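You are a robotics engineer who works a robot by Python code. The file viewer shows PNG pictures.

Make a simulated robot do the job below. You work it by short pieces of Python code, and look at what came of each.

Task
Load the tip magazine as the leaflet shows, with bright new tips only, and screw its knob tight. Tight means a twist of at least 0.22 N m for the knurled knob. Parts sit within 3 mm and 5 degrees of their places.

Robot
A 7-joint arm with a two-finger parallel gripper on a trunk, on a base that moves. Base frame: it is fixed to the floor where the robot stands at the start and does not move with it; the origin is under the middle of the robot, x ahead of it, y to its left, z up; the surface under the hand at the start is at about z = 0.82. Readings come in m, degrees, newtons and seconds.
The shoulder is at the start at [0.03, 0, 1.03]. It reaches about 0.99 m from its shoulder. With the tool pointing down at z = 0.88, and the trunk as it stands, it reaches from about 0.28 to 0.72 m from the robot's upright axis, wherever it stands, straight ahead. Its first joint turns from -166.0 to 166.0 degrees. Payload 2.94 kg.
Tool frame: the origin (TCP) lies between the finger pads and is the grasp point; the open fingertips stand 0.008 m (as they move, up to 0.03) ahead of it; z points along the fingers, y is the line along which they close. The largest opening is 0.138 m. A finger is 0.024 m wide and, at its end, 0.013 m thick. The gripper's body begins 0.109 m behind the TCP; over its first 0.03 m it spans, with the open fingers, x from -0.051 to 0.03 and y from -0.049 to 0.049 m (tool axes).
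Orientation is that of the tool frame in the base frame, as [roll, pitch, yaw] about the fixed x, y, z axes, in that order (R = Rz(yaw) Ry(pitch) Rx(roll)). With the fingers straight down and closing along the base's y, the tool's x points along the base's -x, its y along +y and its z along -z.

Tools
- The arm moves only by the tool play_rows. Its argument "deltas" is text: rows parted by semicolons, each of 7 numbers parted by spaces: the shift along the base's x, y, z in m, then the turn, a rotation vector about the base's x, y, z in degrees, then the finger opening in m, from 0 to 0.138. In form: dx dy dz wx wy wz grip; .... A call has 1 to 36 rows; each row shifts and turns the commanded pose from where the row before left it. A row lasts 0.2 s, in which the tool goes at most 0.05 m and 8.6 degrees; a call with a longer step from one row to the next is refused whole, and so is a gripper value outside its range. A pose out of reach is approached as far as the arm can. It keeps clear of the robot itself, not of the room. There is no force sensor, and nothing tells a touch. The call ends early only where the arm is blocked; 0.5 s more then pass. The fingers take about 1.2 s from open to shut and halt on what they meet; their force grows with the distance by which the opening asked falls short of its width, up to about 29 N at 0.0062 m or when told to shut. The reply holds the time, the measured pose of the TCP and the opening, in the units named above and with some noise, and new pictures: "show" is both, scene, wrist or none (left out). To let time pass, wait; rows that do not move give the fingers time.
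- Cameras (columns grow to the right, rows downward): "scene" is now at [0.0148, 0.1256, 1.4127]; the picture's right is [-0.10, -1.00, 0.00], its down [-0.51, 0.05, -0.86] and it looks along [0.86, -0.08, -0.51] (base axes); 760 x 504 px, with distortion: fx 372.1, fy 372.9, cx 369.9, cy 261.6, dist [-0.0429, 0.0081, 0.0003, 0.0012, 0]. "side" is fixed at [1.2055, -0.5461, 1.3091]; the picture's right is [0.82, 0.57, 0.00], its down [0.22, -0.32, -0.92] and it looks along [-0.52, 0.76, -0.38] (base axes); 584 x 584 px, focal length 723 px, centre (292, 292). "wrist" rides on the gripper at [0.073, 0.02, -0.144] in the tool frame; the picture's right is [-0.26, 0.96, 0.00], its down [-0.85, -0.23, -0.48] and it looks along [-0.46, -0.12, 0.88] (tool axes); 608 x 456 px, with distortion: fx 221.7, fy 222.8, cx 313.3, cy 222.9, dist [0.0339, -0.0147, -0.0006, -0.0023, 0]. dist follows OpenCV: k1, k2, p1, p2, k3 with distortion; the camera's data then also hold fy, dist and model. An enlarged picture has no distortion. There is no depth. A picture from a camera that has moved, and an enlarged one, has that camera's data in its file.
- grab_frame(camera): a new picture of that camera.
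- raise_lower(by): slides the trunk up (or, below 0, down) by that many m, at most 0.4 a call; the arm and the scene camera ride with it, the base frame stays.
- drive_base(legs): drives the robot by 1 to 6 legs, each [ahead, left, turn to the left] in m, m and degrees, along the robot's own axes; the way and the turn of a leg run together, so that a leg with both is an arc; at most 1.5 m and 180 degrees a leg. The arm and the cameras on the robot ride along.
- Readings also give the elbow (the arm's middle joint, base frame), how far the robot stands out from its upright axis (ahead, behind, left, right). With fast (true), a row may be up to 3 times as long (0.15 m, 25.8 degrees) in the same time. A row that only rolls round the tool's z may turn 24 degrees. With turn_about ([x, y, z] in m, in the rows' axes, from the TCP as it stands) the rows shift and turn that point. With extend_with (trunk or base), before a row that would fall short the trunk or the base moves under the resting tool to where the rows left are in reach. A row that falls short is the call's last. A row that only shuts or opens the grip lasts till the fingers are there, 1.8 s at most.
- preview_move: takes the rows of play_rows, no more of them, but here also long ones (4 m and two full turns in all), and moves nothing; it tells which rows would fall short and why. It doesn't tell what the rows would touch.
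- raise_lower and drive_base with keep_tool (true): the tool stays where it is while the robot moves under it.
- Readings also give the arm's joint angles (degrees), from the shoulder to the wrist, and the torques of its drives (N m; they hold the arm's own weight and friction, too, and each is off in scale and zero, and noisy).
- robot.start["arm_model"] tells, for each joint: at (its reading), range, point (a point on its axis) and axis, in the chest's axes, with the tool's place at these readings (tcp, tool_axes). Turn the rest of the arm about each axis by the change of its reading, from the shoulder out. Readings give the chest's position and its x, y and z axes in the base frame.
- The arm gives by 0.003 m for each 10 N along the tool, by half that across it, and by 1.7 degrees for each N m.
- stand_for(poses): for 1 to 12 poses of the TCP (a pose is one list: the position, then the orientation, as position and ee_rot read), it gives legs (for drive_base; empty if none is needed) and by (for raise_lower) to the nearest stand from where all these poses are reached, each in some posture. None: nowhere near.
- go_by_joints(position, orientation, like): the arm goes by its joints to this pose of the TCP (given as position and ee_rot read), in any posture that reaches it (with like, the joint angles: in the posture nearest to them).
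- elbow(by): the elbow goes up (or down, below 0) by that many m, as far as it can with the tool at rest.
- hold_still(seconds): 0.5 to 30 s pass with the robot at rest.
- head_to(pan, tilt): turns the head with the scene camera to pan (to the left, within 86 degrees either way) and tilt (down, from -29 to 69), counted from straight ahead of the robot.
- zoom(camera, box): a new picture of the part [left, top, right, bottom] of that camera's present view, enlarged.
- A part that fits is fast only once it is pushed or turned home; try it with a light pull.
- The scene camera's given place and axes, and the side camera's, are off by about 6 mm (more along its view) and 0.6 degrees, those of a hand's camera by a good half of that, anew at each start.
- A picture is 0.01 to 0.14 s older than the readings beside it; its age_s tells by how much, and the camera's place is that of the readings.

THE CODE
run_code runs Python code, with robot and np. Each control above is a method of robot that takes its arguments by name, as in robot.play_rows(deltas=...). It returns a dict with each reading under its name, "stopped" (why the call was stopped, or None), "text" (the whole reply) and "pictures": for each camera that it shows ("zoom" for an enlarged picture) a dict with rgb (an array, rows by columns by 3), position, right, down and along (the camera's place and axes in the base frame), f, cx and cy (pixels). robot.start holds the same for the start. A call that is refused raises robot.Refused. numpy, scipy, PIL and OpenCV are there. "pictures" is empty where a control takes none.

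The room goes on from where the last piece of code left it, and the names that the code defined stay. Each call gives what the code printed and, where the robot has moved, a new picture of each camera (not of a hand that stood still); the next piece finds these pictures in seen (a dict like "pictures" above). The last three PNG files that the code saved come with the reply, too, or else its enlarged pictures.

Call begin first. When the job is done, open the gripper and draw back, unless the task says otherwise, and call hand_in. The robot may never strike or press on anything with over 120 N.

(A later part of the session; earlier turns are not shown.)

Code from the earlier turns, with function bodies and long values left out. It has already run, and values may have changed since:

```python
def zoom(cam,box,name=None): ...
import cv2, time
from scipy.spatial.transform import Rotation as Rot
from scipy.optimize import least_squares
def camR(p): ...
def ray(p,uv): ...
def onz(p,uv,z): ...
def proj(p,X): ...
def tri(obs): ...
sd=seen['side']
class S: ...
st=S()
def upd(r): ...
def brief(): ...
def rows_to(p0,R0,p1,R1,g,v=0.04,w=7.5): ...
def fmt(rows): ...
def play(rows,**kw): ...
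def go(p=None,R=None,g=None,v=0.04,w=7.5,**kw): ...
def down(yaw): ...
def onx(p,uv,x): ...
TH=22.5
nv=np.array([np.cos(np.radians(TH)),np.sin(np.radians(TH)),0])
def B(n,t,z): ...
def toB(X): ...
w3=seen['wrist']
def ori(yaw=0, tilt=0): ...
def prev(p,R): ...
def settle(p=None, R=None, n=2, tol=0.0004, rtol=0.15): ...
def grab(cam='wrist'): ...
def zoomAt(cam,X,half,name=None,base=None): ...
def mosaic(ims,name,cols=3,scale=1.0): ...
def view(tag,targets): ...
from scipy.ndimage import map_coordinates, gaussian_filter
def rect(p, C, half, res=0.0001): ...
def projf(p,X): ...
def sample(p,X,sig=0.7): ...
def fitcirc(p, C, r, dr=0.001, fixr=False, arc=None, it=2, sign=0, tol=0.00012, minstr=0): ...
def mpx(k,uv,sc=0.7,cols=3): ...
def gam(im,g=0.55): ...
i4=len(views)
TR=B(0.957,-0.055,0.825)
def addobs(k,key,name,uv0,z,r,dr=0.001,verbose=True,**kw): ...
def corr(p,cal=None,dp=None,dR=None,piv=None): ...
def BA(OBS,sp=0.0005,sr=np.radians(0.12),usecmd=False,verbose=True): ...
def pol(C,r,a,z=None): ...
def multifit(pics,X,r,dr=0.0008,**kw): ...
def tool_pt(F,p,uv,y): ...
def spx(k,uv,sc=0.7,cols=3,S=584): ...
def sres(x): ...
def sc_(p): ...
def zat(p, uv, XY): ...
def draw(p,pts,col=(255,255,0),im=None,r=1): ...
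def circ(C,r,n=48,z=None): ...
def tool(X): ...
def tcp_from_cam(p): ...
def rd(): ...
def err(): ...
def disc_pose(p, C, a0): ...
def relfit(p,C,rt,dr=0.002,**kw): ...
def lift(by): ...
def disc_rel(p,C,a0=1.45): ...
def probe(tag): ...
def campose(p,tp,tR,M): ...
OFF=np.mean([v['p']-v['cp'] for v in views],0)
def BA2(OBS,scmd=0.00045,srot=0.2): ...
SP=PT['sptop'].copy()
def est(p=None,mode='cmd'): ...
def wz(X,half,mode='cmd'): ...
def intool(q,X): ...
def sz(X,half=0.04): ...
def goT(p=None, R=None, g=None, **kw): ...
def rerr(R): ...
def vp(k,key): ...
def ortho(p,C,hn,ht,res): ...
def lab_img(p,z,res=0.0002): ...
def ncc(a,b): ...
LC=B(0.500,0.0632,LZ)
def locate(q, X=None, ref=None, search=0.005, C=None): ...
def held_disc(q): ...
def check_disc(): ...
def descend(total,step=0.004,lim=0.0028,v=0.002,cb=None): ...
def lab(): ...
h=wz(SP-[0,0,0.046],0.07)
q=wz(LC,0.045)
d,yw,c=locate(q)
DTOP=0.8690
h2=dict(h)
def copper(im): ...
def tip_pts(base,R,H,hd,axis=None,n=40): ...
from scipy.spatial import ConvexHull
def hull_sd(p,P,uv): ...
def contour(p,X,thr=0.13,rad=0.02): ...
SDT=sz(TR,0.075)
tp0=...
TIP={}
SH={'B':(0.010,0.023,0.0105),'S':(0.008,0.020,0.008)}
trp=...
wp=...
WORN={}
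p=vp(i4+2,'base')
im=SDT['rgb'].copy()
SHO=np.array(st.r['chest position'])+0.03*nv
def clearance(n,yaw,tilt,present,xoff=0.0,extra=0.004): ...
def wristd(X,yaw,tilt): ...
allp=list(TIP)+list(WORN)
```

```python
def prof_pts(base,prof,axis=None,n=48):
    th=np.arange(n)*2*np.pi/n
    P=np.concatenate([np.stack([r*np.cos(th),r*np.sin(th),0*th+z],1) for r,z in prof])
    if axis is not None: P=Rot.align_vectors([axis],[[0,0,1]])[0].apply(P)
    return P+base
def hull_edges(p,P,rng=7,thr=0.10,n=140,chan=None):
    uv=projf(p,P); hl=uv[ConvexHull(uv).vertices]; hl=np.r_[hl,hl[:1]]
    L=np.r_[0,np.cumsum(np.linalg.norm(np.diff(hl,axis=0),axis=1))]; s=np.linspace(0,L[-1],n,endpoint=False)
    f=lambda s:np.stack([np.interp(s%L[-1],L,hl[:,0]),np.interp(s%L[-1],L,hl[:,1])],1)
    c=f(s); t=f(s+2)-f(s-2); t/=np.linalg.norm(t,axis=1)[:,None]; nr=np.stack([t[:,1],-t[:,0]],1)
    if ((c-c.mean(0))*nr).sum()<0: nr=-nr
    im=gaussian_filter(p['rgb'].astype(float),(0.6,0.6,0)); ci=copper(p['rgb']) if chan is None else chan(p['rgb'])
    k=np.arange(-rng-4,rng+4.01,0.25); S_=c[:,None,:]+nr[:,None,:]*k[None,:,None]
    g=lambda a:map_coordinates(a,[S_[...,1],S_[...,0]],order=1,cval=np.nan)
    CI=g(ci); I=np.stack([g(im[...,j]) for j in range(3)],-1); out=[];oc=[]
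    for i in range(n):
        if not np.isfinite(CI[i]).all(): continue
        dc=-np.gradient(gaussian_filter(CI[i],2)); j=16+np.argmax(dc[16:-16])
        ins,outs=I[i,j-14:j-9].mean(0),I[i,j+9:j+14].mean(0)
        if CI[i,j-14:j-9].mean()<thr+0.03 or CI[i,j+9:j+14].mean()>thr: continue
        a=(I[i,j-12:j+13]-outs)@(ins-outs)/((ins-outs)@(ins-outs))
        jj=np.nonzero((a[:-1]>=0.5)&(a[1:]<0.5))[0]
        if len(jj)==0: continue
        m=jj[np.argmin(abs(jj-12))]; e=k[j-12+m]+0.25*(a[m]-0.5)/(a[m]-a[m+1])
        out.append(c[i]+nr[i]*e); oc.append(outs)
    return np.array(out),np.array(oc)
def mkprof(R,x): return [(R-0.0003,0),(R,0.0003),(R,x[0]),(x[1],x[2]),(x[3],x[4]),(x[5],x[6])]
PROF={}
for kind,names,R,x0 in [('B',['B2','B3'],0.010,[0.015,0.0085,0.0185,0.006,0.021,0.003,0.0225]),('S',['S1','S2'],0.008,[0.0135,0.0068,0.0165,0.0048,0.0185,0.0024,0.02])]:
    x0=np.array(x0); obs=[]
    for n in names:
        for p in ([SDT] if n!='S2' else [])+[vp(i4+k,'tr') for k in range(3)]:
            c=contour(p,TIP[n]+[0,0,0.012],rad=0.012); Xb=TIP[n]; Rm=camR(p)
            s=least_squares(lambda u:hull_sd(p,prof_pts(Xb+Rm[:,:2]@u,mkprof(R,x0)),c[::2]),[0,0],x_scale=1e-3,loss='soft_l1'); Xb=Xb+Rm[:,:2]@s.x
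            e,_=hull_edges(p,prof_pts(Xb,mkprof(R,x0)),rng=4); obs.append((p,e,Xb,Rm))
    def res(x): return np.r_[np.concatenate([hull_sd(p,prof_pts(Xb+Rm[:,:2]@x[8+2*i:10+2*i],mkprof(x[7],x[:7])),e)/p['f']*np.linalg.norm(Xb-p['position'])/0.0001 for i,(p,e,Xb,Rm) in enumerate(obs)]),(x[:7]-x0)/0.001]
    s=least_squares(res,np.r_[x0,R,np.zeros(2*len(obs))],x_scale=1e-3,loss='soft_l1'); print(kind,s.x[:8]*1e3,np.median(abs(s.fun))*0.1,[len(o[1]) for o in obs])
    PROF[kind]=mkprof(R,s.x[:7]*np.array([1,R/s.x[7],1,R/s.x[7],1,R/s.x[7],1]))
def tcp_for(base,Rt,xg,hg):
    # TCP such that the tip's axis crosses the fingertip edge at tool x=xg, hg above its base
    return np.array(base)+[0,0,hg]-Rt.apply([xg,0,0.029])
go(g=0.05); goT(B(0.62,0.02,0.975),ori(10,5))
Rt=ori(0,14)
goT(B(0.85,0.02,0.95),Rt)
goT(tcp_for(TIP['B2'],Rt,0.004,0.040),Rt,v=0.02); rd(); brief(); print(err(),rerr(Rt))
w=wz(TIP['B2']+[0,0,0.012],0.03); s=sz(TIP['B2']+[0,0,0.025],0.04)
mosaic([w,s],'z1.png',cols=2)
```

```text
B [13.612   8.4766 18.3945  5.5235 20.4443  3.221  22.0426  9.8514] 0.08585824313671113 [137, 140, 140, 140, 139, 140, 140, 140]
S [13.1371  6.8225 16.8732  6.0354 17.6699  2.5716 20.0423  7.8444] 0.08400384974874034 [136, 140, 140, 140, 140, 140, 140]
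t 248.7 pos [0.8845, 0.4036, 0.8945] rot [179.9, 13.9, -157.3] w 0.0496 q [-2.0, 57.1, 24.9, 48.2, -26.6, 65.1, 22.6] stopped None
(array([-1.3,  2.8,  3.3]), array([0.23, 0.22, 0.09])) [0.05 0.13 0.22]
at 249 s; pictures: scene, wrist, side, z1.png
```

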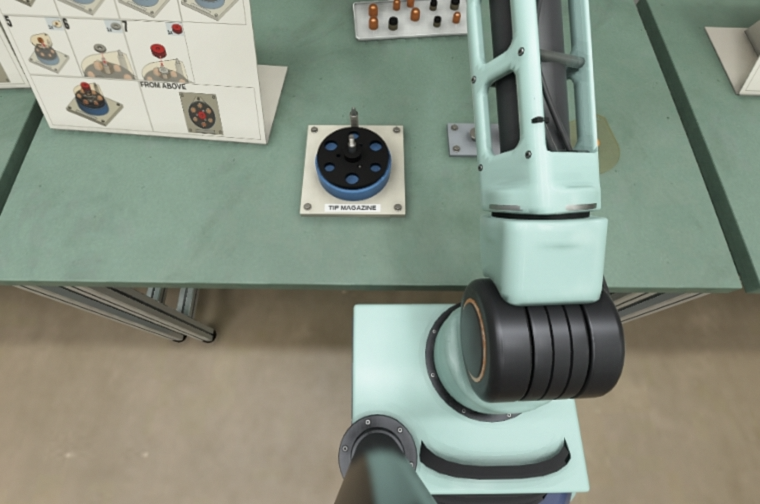

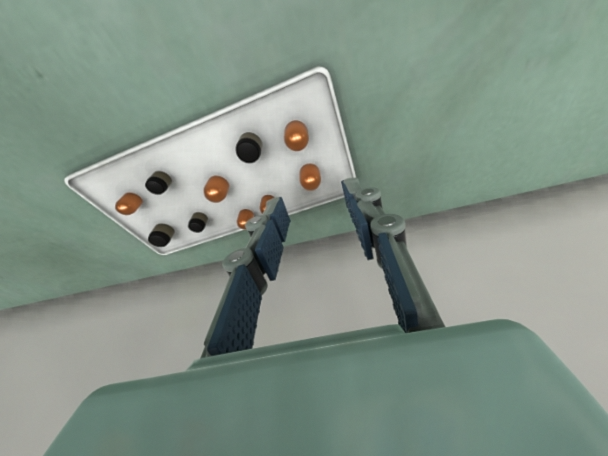

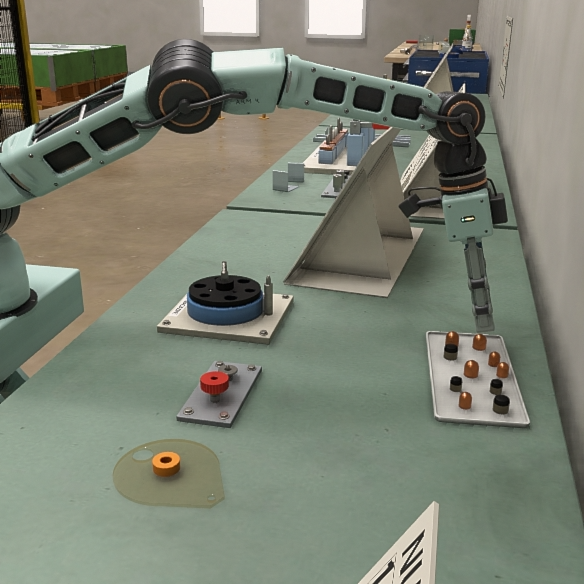

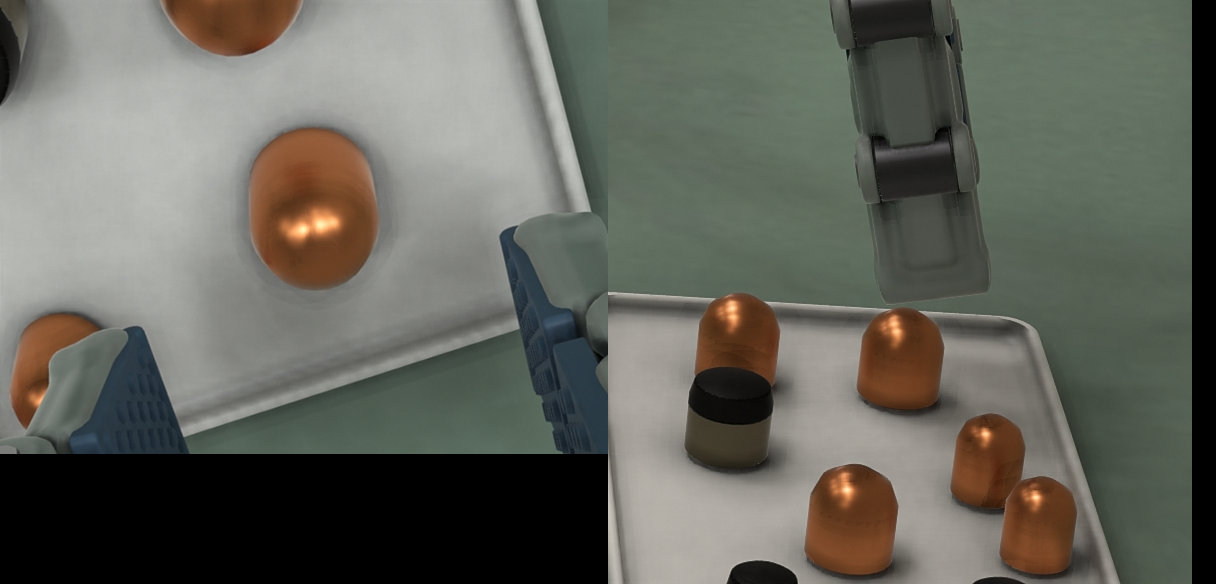

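```python
FLOOR=0.8225
def fit_tip(q,kind,X0,zfix=None,axis=None,coarse=True):
    prof=PROF[kind]; X=np.array(X0,float)
    def full(x): return np.r_[x,zfix] if zfix is not None else x
    x=X[:2].copy() if zfix is not None else X.copy()
    dist=np.linalg.norm(X-q['position']); k=dist/q['f']
    if coarse:
        c=contour(q,X+[0,0,0.011],rad=0.012)
        if c is None: return None
        u=least_squares(lambda u:hull_sd(q,prof_pts(np.r_[u,X[2] if zfix is None else zfix],prof,axis),c[::2]),x[:2],x_scale=1e-3,loss='cauchy',f_scale=2).x; x[:2]=u
    for rng in (6,3):
        e,oc=hull_edges(q,prof_pts(full(x),prof,axis),rng=rng)
        s=least_squares(lambda x:hull_sd(q,prof_pts(full(x),prof,axis),e)*k/0.0001,x,x_scale=1e-3,loss='cauchy',f_scale=1.5); x=s.x
    return dict(X=full(x),e=e,med=np.median(abs(s.fun))*0.1,n=len(e))
def overlay(q,kind,X,e=None,axis=None):
    im=q['rgb'].copy(); uv=projf(q,prof_pts(X,PROF[kind],axis)); hl=uv[ConvexHull(uv).vertices]
    cv2.polylines(im,[np.round(hl*16).astype(np.int32)],True,(0,255,0),1,cv2.LINE_AA,4)
    if e is not None:
        for u,v in e: cv2.circle(im,(int(u*16),int(v*16)),12,(0,0,255),-1,cv2.LINE_AA,4)
    return im
def see_tip(n,Rt,xg,hg):
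    rd(); q=wz(TIP[n]+[0,0,0.012],0.03,'meas'); f=fit_tip(q,n[0],TIP[n],FLOOR); f3=fit_tip(q,n[0],f['X'],coarse=False)
    dlt=tcp_for(f['X'],q['tR'],xg,hg)-q['tp']
    print(n,toB(f['X']),'med %.2f n %d'%(f['med'],f['n']),'free z %.4f'%f3['X'][2],'need',np.round(toB(dlt)*1e3,2),'true-cmd',np.round(toB(q['tp']-st.cp-OFF)*1e3,1),'rot',rerr(Rt))
    return q,f,dlt
def approach(n,Rt,xg,hg,extra=0.008):
    R=SH[n[0]][0]; go(g=2*R+extra)
    goT(tcp_for(TIP[n],Rt,xg,0.034),Rt,v=0.004); goT(tcp_for(TIP[n],Rt,xg,0.030),Rt,v=0.002)
    q,f,dlt=see_tip(n,Rt,xg,0.030); TIP[n]=f['X']
    go(st.cp+dlt+[0,0,-0.004],v=0.002)
    q,f,dlt=see_tip(n,Rt,xg,0.026)
    if np.linalg.norm(dlt[:2])>0.0012:
        go(st.cp+dlt); q,f,dlt=see_tip(n,Rt,xg,0.026)
    go(st.cp+dlt*[0.7,0.7,0.5]+[0,0,hg-0.026],v=0.003)
    q,f,dlt=see_tip(n,Rt,xg,hg); TIP[n]=f['X']
    return q,f,dlt
q,f,dlt=approach('B2',Rt,0.004,0.008)
s=sz(TIP['B2']+[0,0,0.015],0.03)
mosaic([overlay(q,'B',f['X'],f['e']),s],'z1.png',cols=2)
```

```text
B2 [0.9775 0.0316 0.8225] med 0.11 n 138 free z 0.8216 need [ 1.74 -1.54 -1.74] true-cmd [-0.5  1.6  1.7] rot [ 0.05  0.13 -0.08]
B2 [0.9771 0.0317 0.8225] med 0.13 n 139 free z 0.8206 need [-0.87 -0.03  0.64] true-cmd [-0.   1.7  1.1] rot [ 0.05  0.13 -0.08]
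B2 [0.9761 0.0311 0.8225] med 0.15 n 136 free z 0.8205 need [-0.72  0.01  0.3 ] true-cmd [-0.6  1.   1.1] rot [ 0.05  0.13 -0.08]
at 255 s; pictures: scene, wrist, side, z1.png
```

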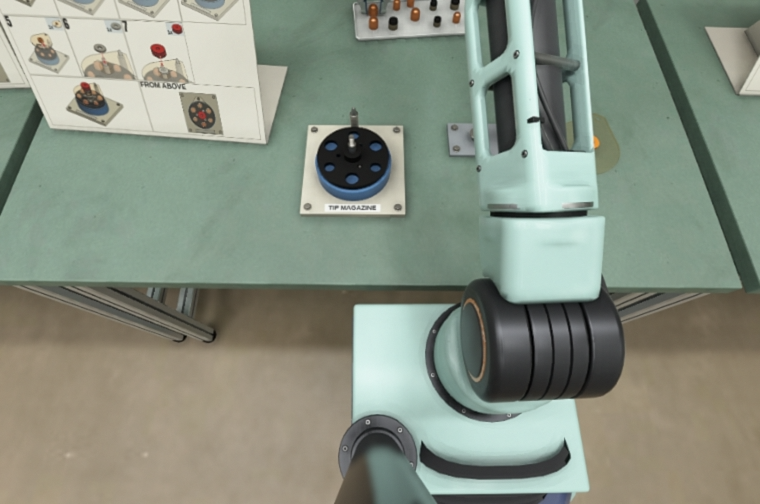

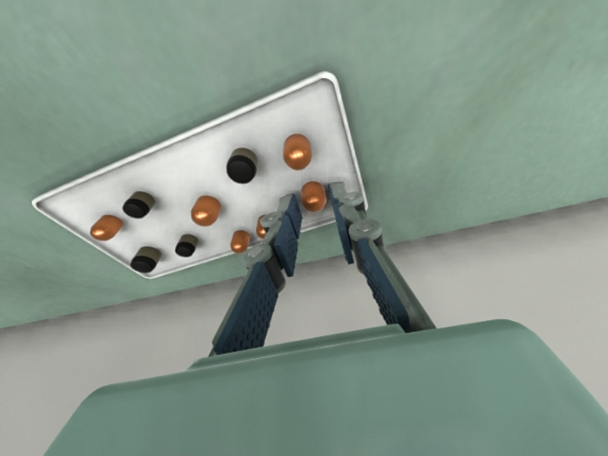

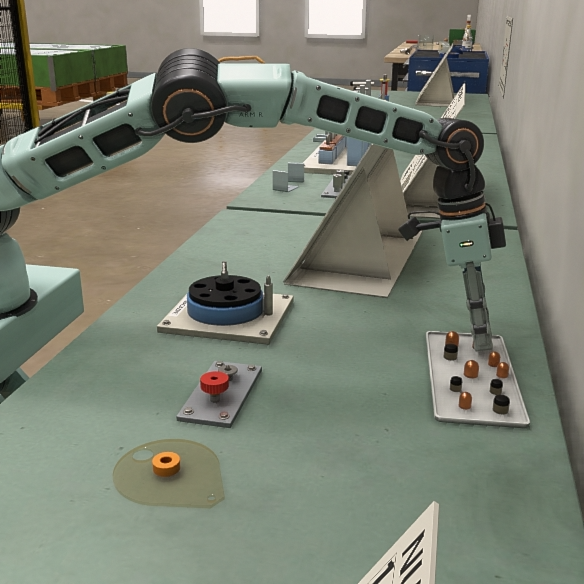

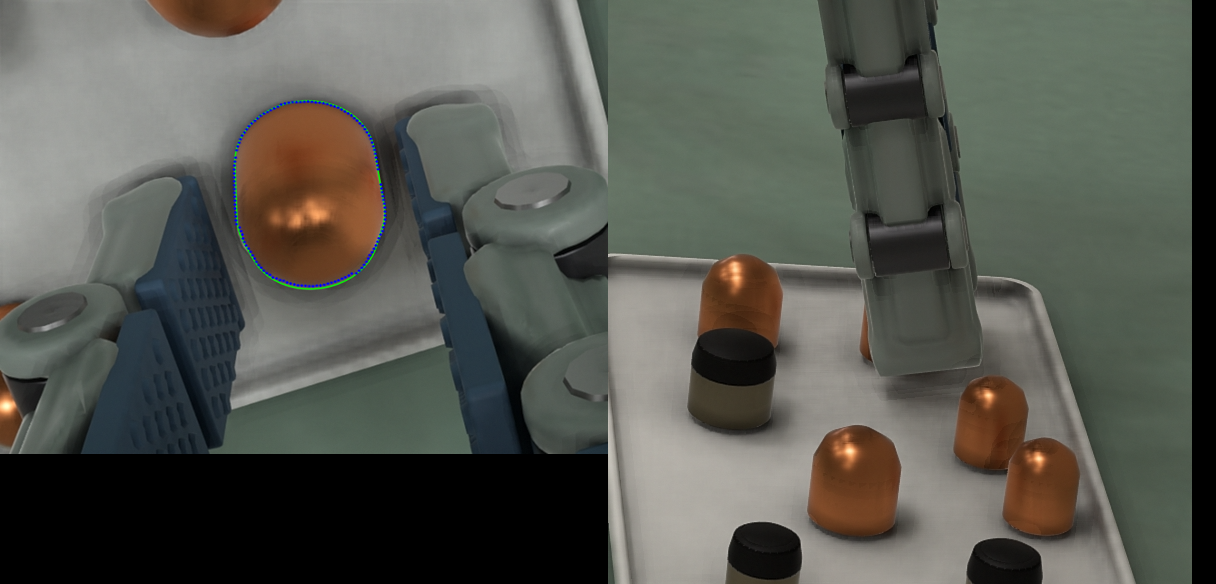

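```python
def tool_from_side(s,uv,q,y):
    o,d=ray(s,uv); o=q['tR'].inv().apply(o-q['tp']); d=q['tR'].inv().apply(d); return o+d*(y-o[1])/d[1]
for uv in [(270,375),(373,367)]: print(tool_from_side(s,uv,q,-0.0245))
def grip_tip(n,q,f):
    R=SH[n[0]][0]; pre=intool(q,f['X']); ax=q['tR'].inv().apply([0,0,1])
    go(g=2*R+0.002); go(g=2*R-0.005); rd(); w1=st.w
    go(st.cp+[0,0,0.008],v=0.003); go(st.cp+[0,0,0.03],v=0.012); rd()
    X0=st.p+st.R.apply(pre); q2=wz(X0+[0,0,0.012],0.03,'meas'); X0=q2['tp']+q2['tR'].apply(pre)
    f2=fit_tip(q2,n[0],X0,X0[2],axis=q2['tR'].apply(ax)); print('w',w1,st.w,'before',pre*1e3,'after',intool(q2,f2['X'])*1e3,f2['med'],f2['n'])
    return q2,f2,intool(q2,f2['X']),ax
q2,f2,HT,HAX=grip_tip('B2',q,f)
s=sz(f2['X']+[0,0,0.0],0.04)
mosaic([overlay(q2,'B',f2['X'],f2['e']),overlay(s,'B',f2['X'])],'z1.png',cols=2)
```

```text
[ 0.0105 -0.0245  0.0278]
[-0.0139 -0.0245  0.0287]
w 0.0195 0.0195 before [ 6.5555 -0.0065 36.3038] after [ 6.4553 -0.3546 36.328 ] 0.05319419140218861 86
at 259 s; pictures: scene, wrist, side, z1.png
```

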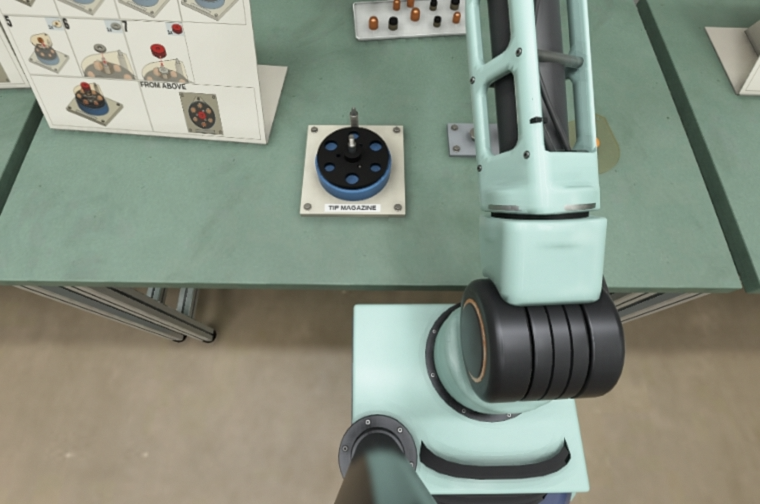

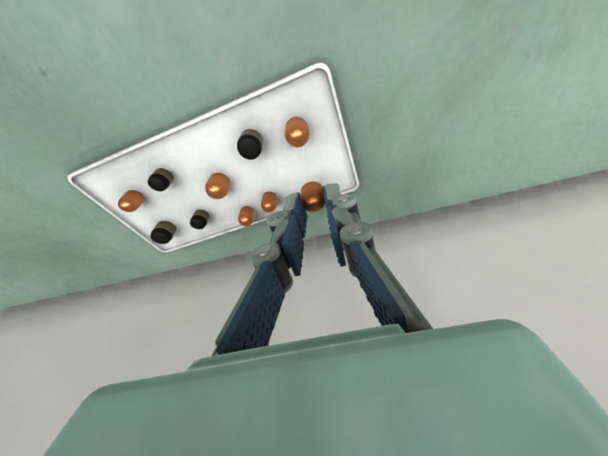

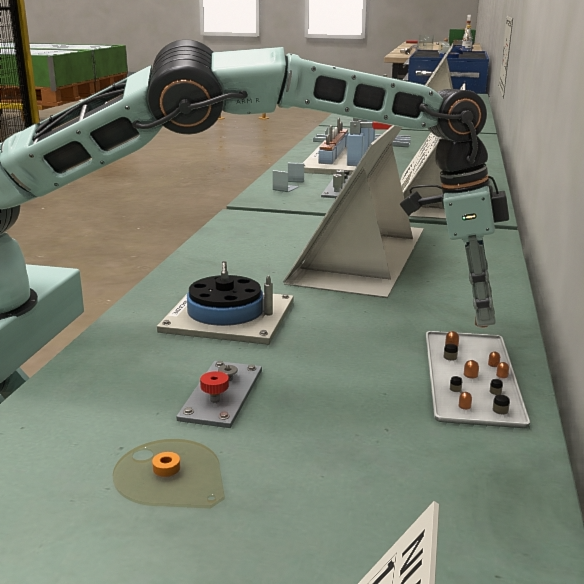

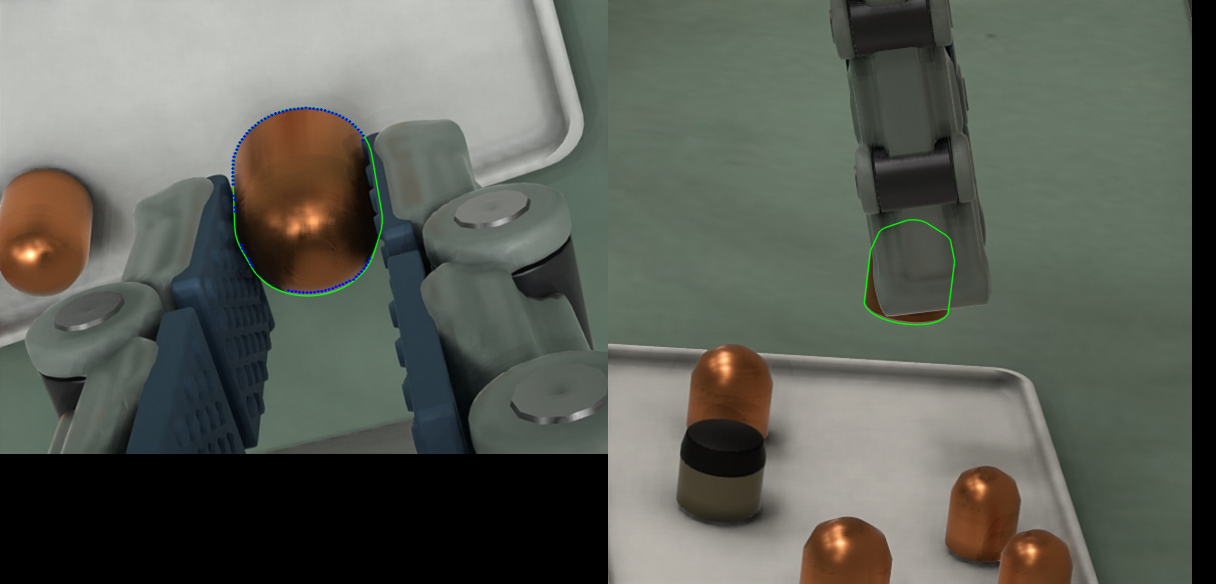

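```python
DCEN=SP+B(-0.0001,-0.00005,0)
def pocket(a,z=DTOP): return pol(DCEN,0.042,a-0.37,z)
def true_cam(half=0.045):
    rd(); q=wz(LC,half); d,yw,c=locate(q,search=0.004); return d,c,q
def shifted(q,d):
    q=dict(q); q['position']=q['position']-d; q['tp']=q['tp']-d; return q
def check_tip(kind,a,HT,HAX,show=False):
    d,c,ql=true_cam()
    X0=st.cp+OFF+st.R.apply(HT)
    q=shifted(wz((X0+pocket(a))/2+[0,0,0.004],0.035),d); X0=q['tp']+q['tR'].apply(HT); ax=q['tR'].apply(HAX)
    f=fit_tip(q,kind,X0,X0[2],axis=ax,coarse=False); e=f['X']-pocket(a)
    print('label %.3f true-cmd'%c,np.round(-toB(d)*1e3,1),'tip-pocket',np.round(toB(e)*1e3,2),'slip',np.round(toB(f['X']-X0)*1e3,2),'lean',np.round(np.degrees(toB(ax)[:2]),2),'med %.2f n %d'%(f['med'],f['n']))
    if show:
        rb=SH[kind][0]+0.0004
        im=gam(overlay(q,kind,f['X'],None,ax),0.75); im=draw(q,circ(pocket(a),rb,40,DTOP-0.001),im=im)
        s=sz(pocket(a)+[0,0,0.01],0.03); im2=gam(overlay(s,kind,f['X'],None,ax),0.75); im2=draw(s,circ(pocket(a),rb+0.001,40),im=im2)
        mosaic([im,im2],'z1.png',cols=2)
    return e,d
def carry(a,psi,tilt,HT,h=0.014):
    Rp=ori(psi,tilt)
    go(np.r_[st.cp[:2],0.93],v=0.02)
    Pm=pocket(a,0.94)-Rp.apply(HT)
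    goT(B(0.78,0.0,0.975),ori(psi/2,tilt),v=0.035)
    goT(Pm,Rp,v=0.03)
    goT(pocket(a,DTOP+h+0.006)-Rp.apply(HT),Rp,v=0.012)
    goT(pocket(a,DTOP+h)-Rp.apply(HT),Rp,v=0.002)
    return Rp
print(prev(pocket(180,0.94)-Rt.apply(HT),Rt),prev(pocket(180,0.865)-Rt.apply(HT),Rt))
Rp=carry(180,0,14,HT); brief(); print(st.r['elbow'])
e,d=check_tip('B',180,HT,HAX,True)
```

```text
every row is in reach every row is in reach
t 267.8 pos [0.4638, 0.263, 0.9201] rot [179.9, 13.9, -157.6] w 0.0195 q [58.4, 29.0, 112.4, 139.2, -48.8, 54.9, 85.5] stopped None
[0.4298, -0.0715, 1.3492]
label 0.980 true-cmd [0.9 1.4 1.6] tip-pocket [ 0.67  1.52 15.63] slip [-0.15  0.09  0.  ] lean [-0.03  0.07] med 0.07 n 61
at 268 s; pictures: scene, wrist, side, z1.png
```

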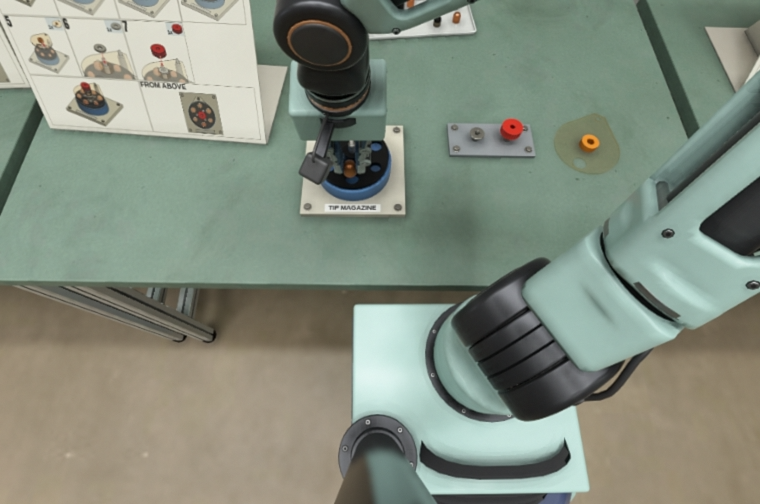

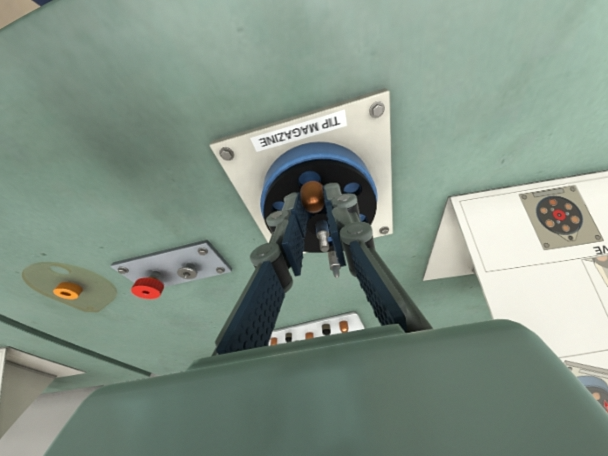

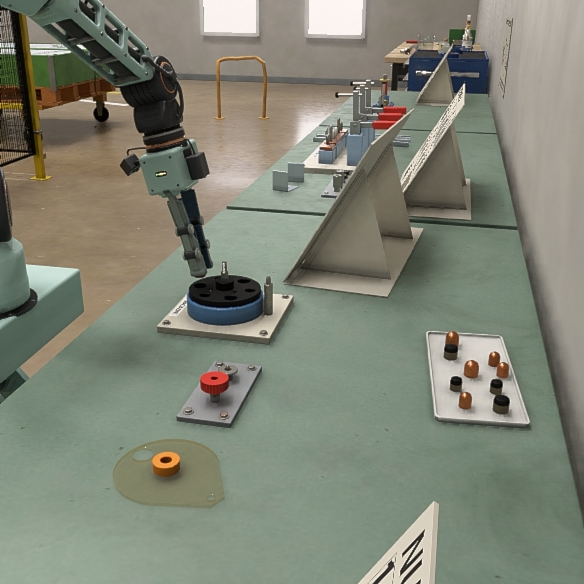

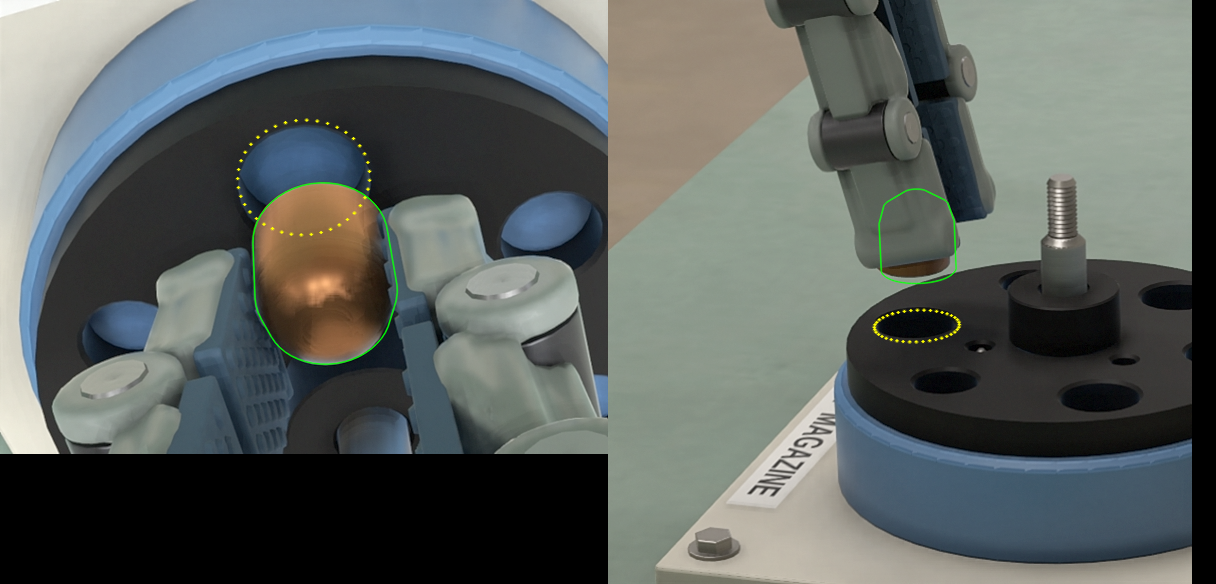

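```python
def finger_pts(q,sy,w,m=0.0):
    return np.array([q['tp']+q['tR'].apply([x,sy*y,z]) for x in (-0.0145-m,0.011+m) for y in (w/2,w/2+0.0125) for z in (-0.04,0.0285+m)])
def check_tip(kind,a,HT,HAX,show=False,uselabel=True):
    R=SH[kind][0]; rb=R+0.0004
    if uselabel: d,c,ql=true_cam()
    else: rd(); c=0; d=None
    X0=st.cp+OFF+st.R.apply(HT)
    q=wz((X0+pocket(a))/2+[0,0,0.004],0.03,'cmd' if uselabel else 'meas')
    if uselabel: q=shifted(q,d)
    PC=pocket(a,DTOP-0.001)+0.0003*nv
    az=np.degrees(np.arctan2(*(q['position']-PC)[[1,0]]))
    g=fitcirc(q,PC,rb,0.0016,fixr=True,arc=(az,70),sign=-1,tol=0.00015)
    dl=g['C']-PC if g is not None and g['frac']>0.5 else np.zeros(3)
    q=shifted(q,dl); X0=q['tp']+q['tR'].apply(HT); ax=q['tR'].apply(HAX)
    f=fit_tip(q,kind,X0,X0[2],axis=ax,coarse=False); X=f['X']; Xw=X.copy()
    s=sz(pocket(a)+[0,0,0.01],0.03); sy=np.sign(intool(q,s['position'])[1]); ns=0
    u=(X-q['position'])/np.linalg.norm(X-q['position']); lam=0.
    for rng in (9,4,3):
        es,_=hull_edges(s,prof_pts(X,PROF[kind],ax),rng=rng,n=200)
        if len(es): es=es[hull_sd(s,finger_pts(q,sy,2*R,0.0008)+(X-X0)*0.5,es)>1.5]
        ns=len(es)
        if ns<8: break
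        k=np.linalg.norm(X-s['position'])/s['f']
        r_=least_squares(lambda x:np.r_[hull_sd(s,prof_pts(Xw+u*x[0]+x[1]*camR(s)[:,0]+x[2]*camR(s)[:,1],PROF[kind],ax),es)*k/0.00025,x[1:]/0.0002,x[0]/0.002],[lam,0,0],x_scale=1e-3,loss='cauchy'); lam=r_.x[0]; X=Xw+u*lam
    e=X-np.r_[PC[:2],DTOP]
    print('label %.2f'%c,'pocket shift',np.round(toB(dl)*1e3,2),'%.2f'%(g['frac'] if g else 0),'wrist-only',np.round(toB(Xw-np.r_[PC[:2],DTOP])*1e3,2),'along ray %.2f (%d)'%(lam*1e3,ns),'TIP-POCKET',np.round(toB(e)*1e3,2),'lean',np.round(np.degrees(toB(ax)[:2]),2),'med %.2f'%f['med'])
    if show:
        im=gam(overlay(q,kind,X,None,ax),0.75); im=draw(q,circ(PC,rb,40),im=im)
        im2=gam(overlay(s,kind,X,es if ns else None,ax),0.75); im2=draw(s,circ(PC,rb+0.001,40,DTOP),im=im2)
        mosaic([im,cv2.resize(im2[146:438,146:438],(584,584),interpolation=cv2.INTER_CUBIC)],'z1.png',cols=2)
    return e,X-q['tp']
e,rel=check_tip('B',180,HT,HAX)
go(st.cp-np.r_[e[:2],0.004],v=0.002)
e,rel=check_tip('B',180,HT,HAX,True)
```

```text
label 0.98 pocket shift [ 0.9  -0.26  0.  ] 1.06 wrist-only [-0.47  1.75 15.67] along ray -1.67 (47) TIP-POCKET [-1.39  1.91 17.05] lean [-0.03  0.07] med 0.05
label 0.98 pocket shift [ 0.94 -0.2   0.  ] 1.04 wrist-only [ 0.53 -0.32 11.41] along ray -2.04 (40) TIP-POCKET [-0.6  -0.12 13.09] lean [0.01 0.07] med 0.03
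at 270 s; pictures: scene, wrist, side, z1.png
```

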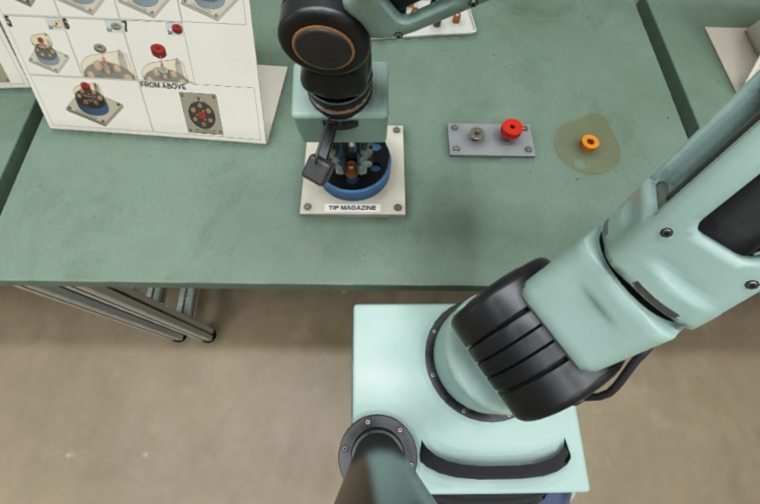

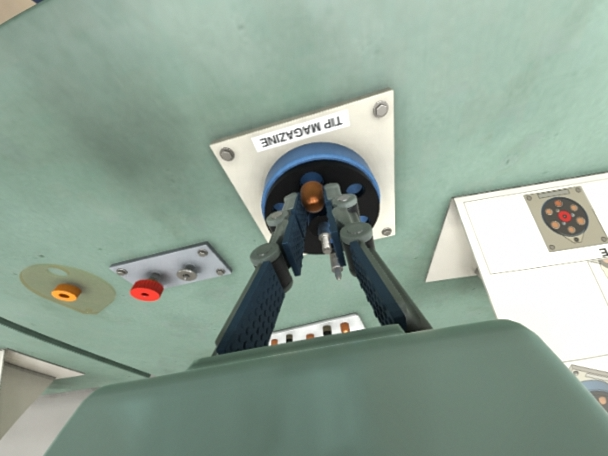

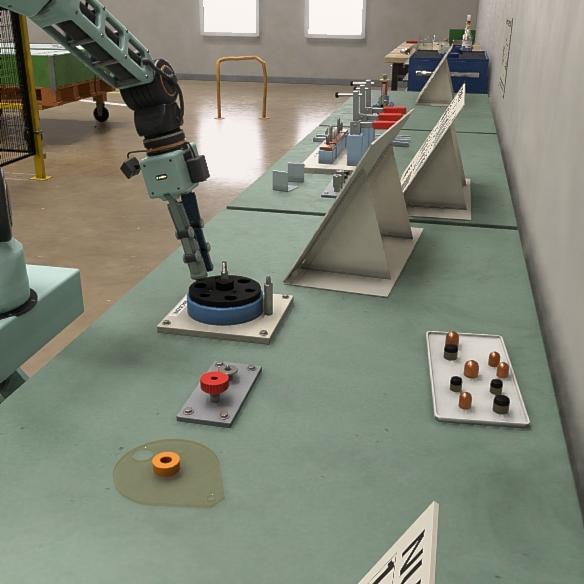

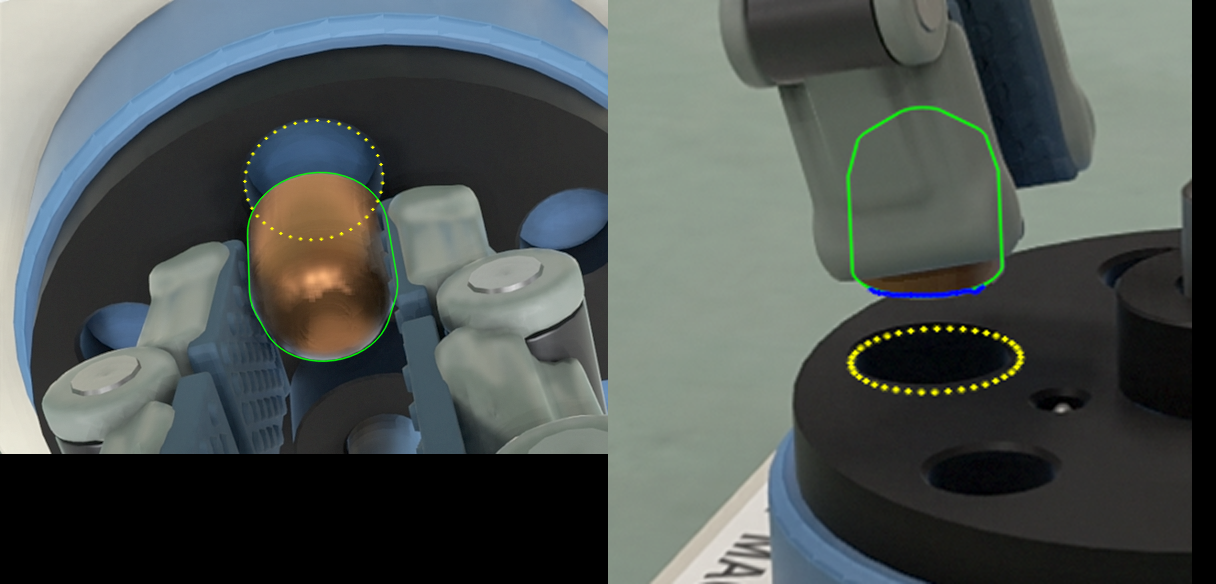

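```python
s=sz(pocket(240),0.03)
for a,r in [(180,0.0113),(240,0.0093),(300,0.0113)]:
    g=fitcirc(s,pocket(a)+0.0003*nv,r,0.0025,fixr=True,tol=0.0003); dd=g['C']-pocket(a)-0.0003*nv; print(a,np.round(dd@camR(s)*1e3,2),g['frac'])
go(st.cp+B(0.0002,0,-0.006),v=0.002); e,rel=check_tip('B',180,HT,HAX)
ok=descend(0.011,0.00275,lim=0.0042,cb=lab)
q=wz(pocket(180)+[0,0,0.004],0.03); s=sz(pocket(180)+[0,0,0.01],0.03)
mosaic([gam(q['rgb'],0.75),cv2.resize(gam(s['rgb'],0.75)[146:438,146:438],(584,584),interpolation=cv2.INTER_CUBIC)],'z1.png',cols=2)
```

```text
180 [-0.93 -0.97  2.31] 1.0083333333333333
240 [-1.12 -1.05  2.5 ] 1.0916666666666666
300 [-0.89 -0.98  2.32] 1.1333333333333333
label 0.98 pocket shift [0.73 0.25 0.  ] 0.99 wrist-only [ 1.07 -0.24  5.23] along ray -1.66 (39) TIP-POCKET [ 0.15 -0.08  6.6 ] lean [0.04 0.07] med 0.04
z 0.9071 lag [-0.7  2.5  1.6] rot [ 0.23  0.22 -0.21] tau [-0.79 -4.62  4.1  -6.64 -0.39 -0.09] label [0.01 2.2  1.78] 0.98
z 0.9043 lag [0.5 2.1 0.7] rot [ 0.23  0.22 -0.21] tau [-1.01 -4.01  4.12 -6.56 -0.46  0.03] label [0.36 1.92 1.5 ] 0.98
z 0.9016 lag [-0.8  2.1  1.4] rot [ 0.23  0.22 -0.21] tau [-1.51 -4.15  3.94 -6.82 -0.37  0.  ] label [0.39 2.13 0.92] 0.98
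z 0.8988 lag [-0.2  3.3  3. ] rot [ 0.23  0.22 -0.21] tau [-1.76 -4.33  2.86 -5.76 -0.17 -0.16] label [0.45 2.01 1.84] 0.98
at 275 s; pictures: scene, wrist, side, z1.png
```

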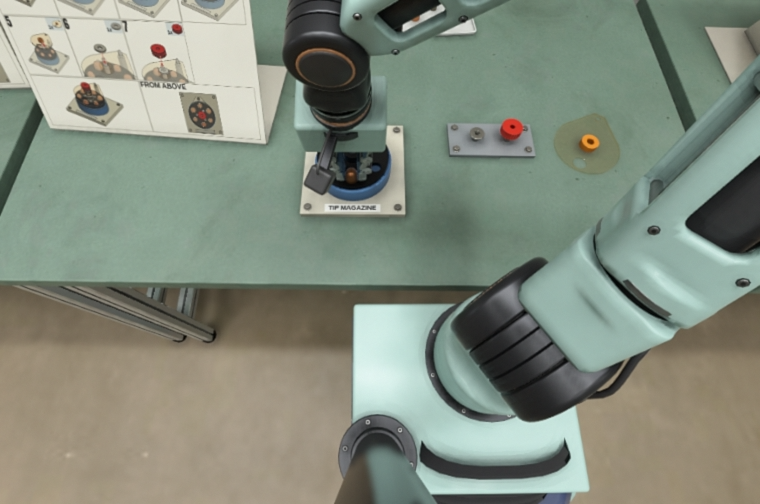

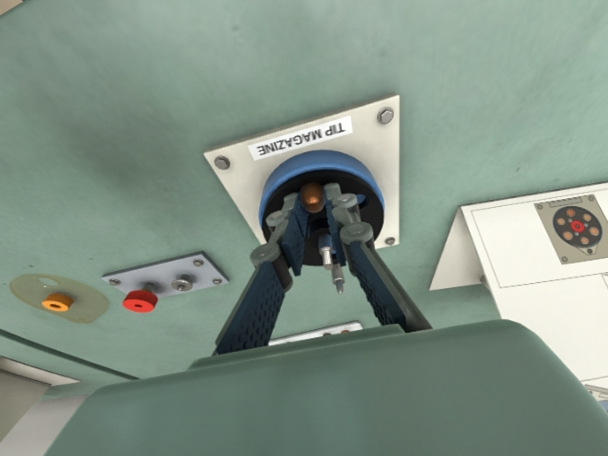

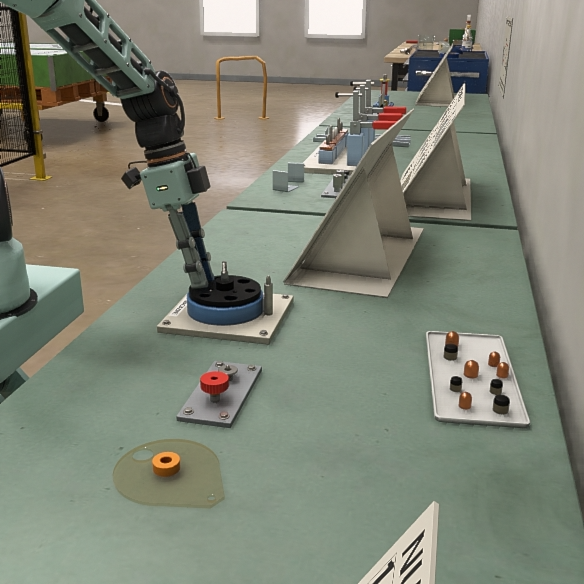

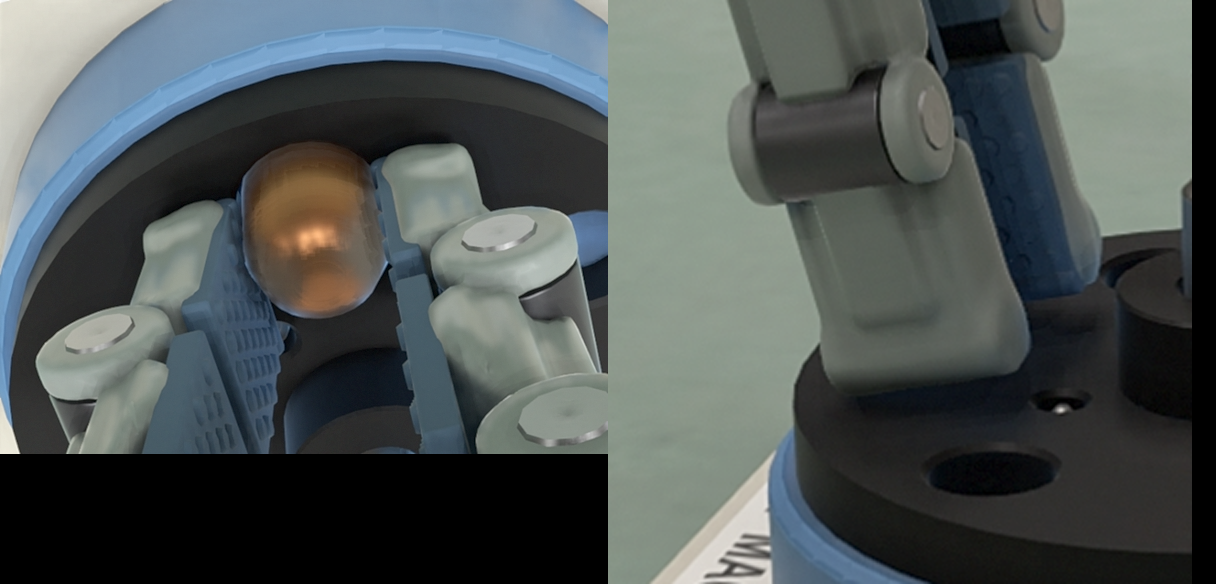

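```python
SLOC=camR(s)@np.array([0.00097,0.001,0])
def szm(X,half=0.03):
    s=sz(X,half); s['position']=s['position']+SLOC; return s
def release_tip(kind,a):
    R=SH[kind][0]
    go(g=2*R+0.005); rd()
    go(st.cp+[0,0,0.006],v=0.003); go(st.cp+[0,0,0.03],v=0.01); rd()
def seat_check(kind,a):
    s=szm(pocket(a)+[0,0,0.005],0.03); PC=pocket(a)+0.0003*nv; X=np.r_[PC[:2],0.860]
    # fit on the dome only
    top=PROF[kind][-1][1]
    for rng in (12,5,3):
        es,_=hull_edges(s,prof_pts(X,PROF[kind]),rng=rng,n=200)
        if len(es)==0: return None,s,X,es
        es=es[es[:,1]<projf(s,X+[0,0,0.0125])[0,1]]
        k=np.linalg.norm(X-s['position'])/s['f']
        r_=least_squares(lambda x:hull_sd(s,prof_pts(X+x[0]*camR(s)[:,0]+[0,0,x[1]],PROF[kind]),es)*k/0.0002,[0,0],x_scale=1e-3,loss='cauchy'); X=X+r_.x[0]*camR(s)[:,0]+[0,0,r_.x[1]]
    print('seat',a,'base z %.4f'%X[2],'side offset %.2f'%((X-PC)@camR(s)[:,0]*1e3),len(es),'med %.2f'%(np.median(abs(r_.fun))*0.2))
    return X[2],s,X,es
def show_seat(kind,a):
    z,s,X,es=seat_check(kind,a); q=wz(pocket(a)+[0,0,0.004],0.03)
    mosaic([gam(q['rgb'],0.75),cv2.resize(gam(overlay(s,kind,X,es),0.75)[146:438,146:438],(584,584),interpolation=cv2.INTER_CUBIC)],'z2.png',cols=2)
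release_tip('B',180); show_seat('B',180)
```

```text
seat 180 base z 0.8588 side offset 0.14 82 med 0.13
at 283 s; pictures: scene, wrist, side, z2.png
```

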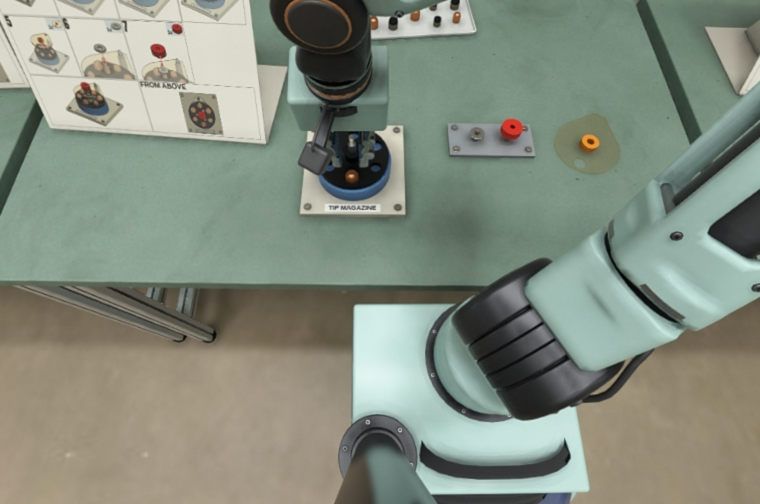

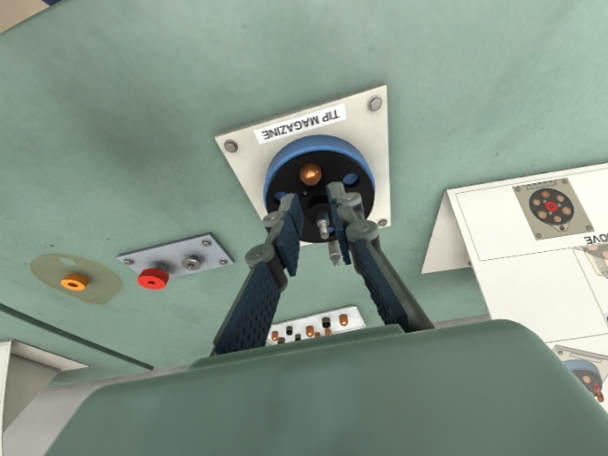

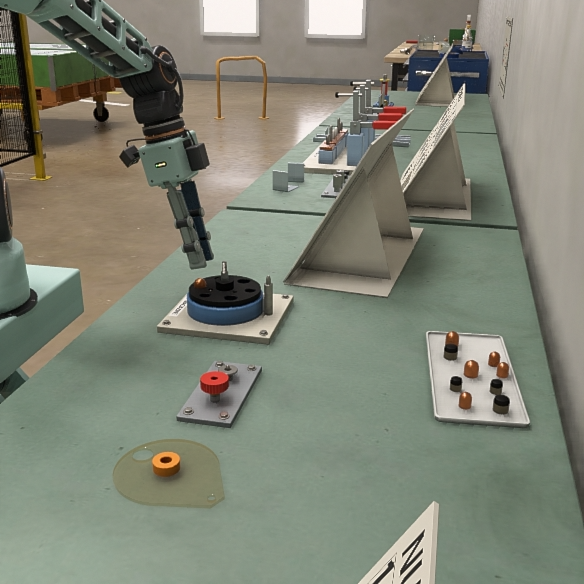

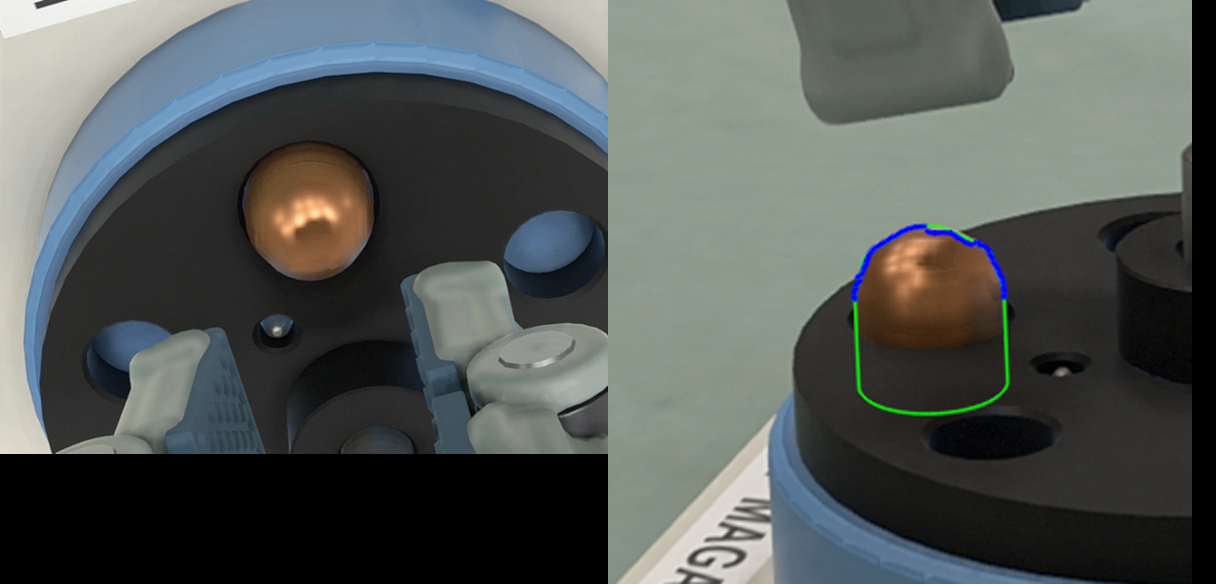

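```python
present=[m for m in allp if m!='B2']
print(' '.join('%d:%.0f%s(%.3f)'%(y,clearance('B1',y,12,present,0.004)[0]*1e3,clearance('B1',y,12,present,0.004)[1],wristd(TIP['B1'],y,12)) for y in range(-75,91,15)))
import inspect
def check_tip(kind,a,HT,HAX,show=False,uselabel=True):
    R=SH[kind][0]; rb=R+0.0004; c=0
    if uselabel:
        d,c,ql=true_cam()
        if not c>0.85: uselabel=False
    else: rd()
    X0=st.cp+OFF+st.R.apply(HT)
    q=wz((X0+pocket(a))/2+[0,0,0.004],0.03,'cmd' if uselabel else 'meas')
    if uselabel: q=shifted(q,d)
    PC=pocket(a,DTOP-0.001)+0.0003*nv
    az=np.degrees(np.arctan2(*(q['position']-PC)[[1,0]]))
    g=fitcirc(q,PC,rb,0.002,fixr=True,arc=(az,65),sign=-1,tol=0.00015)
    good=g is not None and g['frac']>0.6
    dl=g['C']-PC if good else np.zeros(3)
    q=shifted(q,dl); X0=q['tp']+q['tR'].apply(HT); ax=q['tR'].apply(HAX)
    f=fit_tip(q,kind,X0,X0[2],axis=ax,coarse=False); X=f['X']; Xw=X.copy()
    s=szm(pocket(a)+[0,0,0.01],0.03); sy=np.sign(intool(q,s['position'])[1]); ns=0
    u=(X-q['position'])/np.linalg.norm(X-q['position']); lam=0.
    for rng in (9,4,3):
        es,_=hull_edges(s,prof_pts(X,PROF[kind],ax),rng=rng,n=200)
        if len(es): es=es[hull_sd(s,finger_pts(q,sy,2*R,0.0008)+(X-X0)*0.5,es)>1.5]
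        ns=len(es)
        if ns<8: break
        k=np.linalg.norm(X-s['position'])/s['f']
        r_=least_squares(lambda x:np.r_[hull_sd(s,prof_pts(Xw+u*x[0]+x[1]*camR(s)[:,0]+x[2]*camR(s)[:,1],PROF[kind],ax),es)*k/0.00025,x[1:]/0.0002,x[0]/0.0015],[lam,0,0],x_scale=1e-3,loss='cauchy'); lam=r_.x[0]; X=Xw+u*lam
    e=X-np.r_[PC[:2],DTOP]
    print('label %.2f'%c,'pocket shift',np.round(toB(dl)*1e3,2),'%.2f'%(g['frac'] if g else 0),'wrist-only',np.round(toB(Xw-np.r_[PC[:2],DTOP])*1e3,2),'along ray %.2f (%d)'%(lam*1e3,ns),'TIP-POCKET',np.round(toB(e)*1e3,2),'slip',np.round(toB(Xw-X0)*1e3,1)[:2],'lean',np.round(np.degrees(toB(ax)[:2]),2),'med %.2f'%f['med'])
    if show:
        im=gam(overlay(q,kind,X,None,ax),0.75); im=draw(q,circ(PC,rb,40),im=im)
        im2=gam(overlay(s,kind,X,es if ns else None,ax),0.75); im2=draw(s,circ(PC,rb+0.001,40,DTOP),im=im2)
        mosaic([im,cv2.resize(im2[146:438,146:438],(584,584),interpolation=cv2.INTER_CUBIC)],'z1.png',cols=2)
    return e,good
def to_tray(n,yaw,tilt,xg=0.004):
    Rt=ori(yaw,tilt)
    go(np.r_[st.cp[:2],0.975],v=0.02)
    goT(B(0.78,-0.01,0.975),ori(yaw/2,tilt),g=0.045,v=0.035)
    goT(tcp_for(TIP[n],Rt,xg,0.06),Rt,v=0.03)
    goT(tcp_for(TIP[n],Rt,xg,0.042),Rt,v=0.008); rd()
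    print('elbow',st.r['elbow'],st.q)
    return Rt
```

```text
-75:12W1(0.698) -60:8W1(0.682) -45:1W1(0.667) -30:-1W1(0.654) -15:3W1(0.644) 0:3W1(0.638) 15:2W1(0.637) 30:3W1(0.640) 45:9W1(0.648) 60:15W1(0.659) 75:18W1(0.673) 90:19W1(0.689)
at 283 s; pictures: none, as the robot has not moved
```

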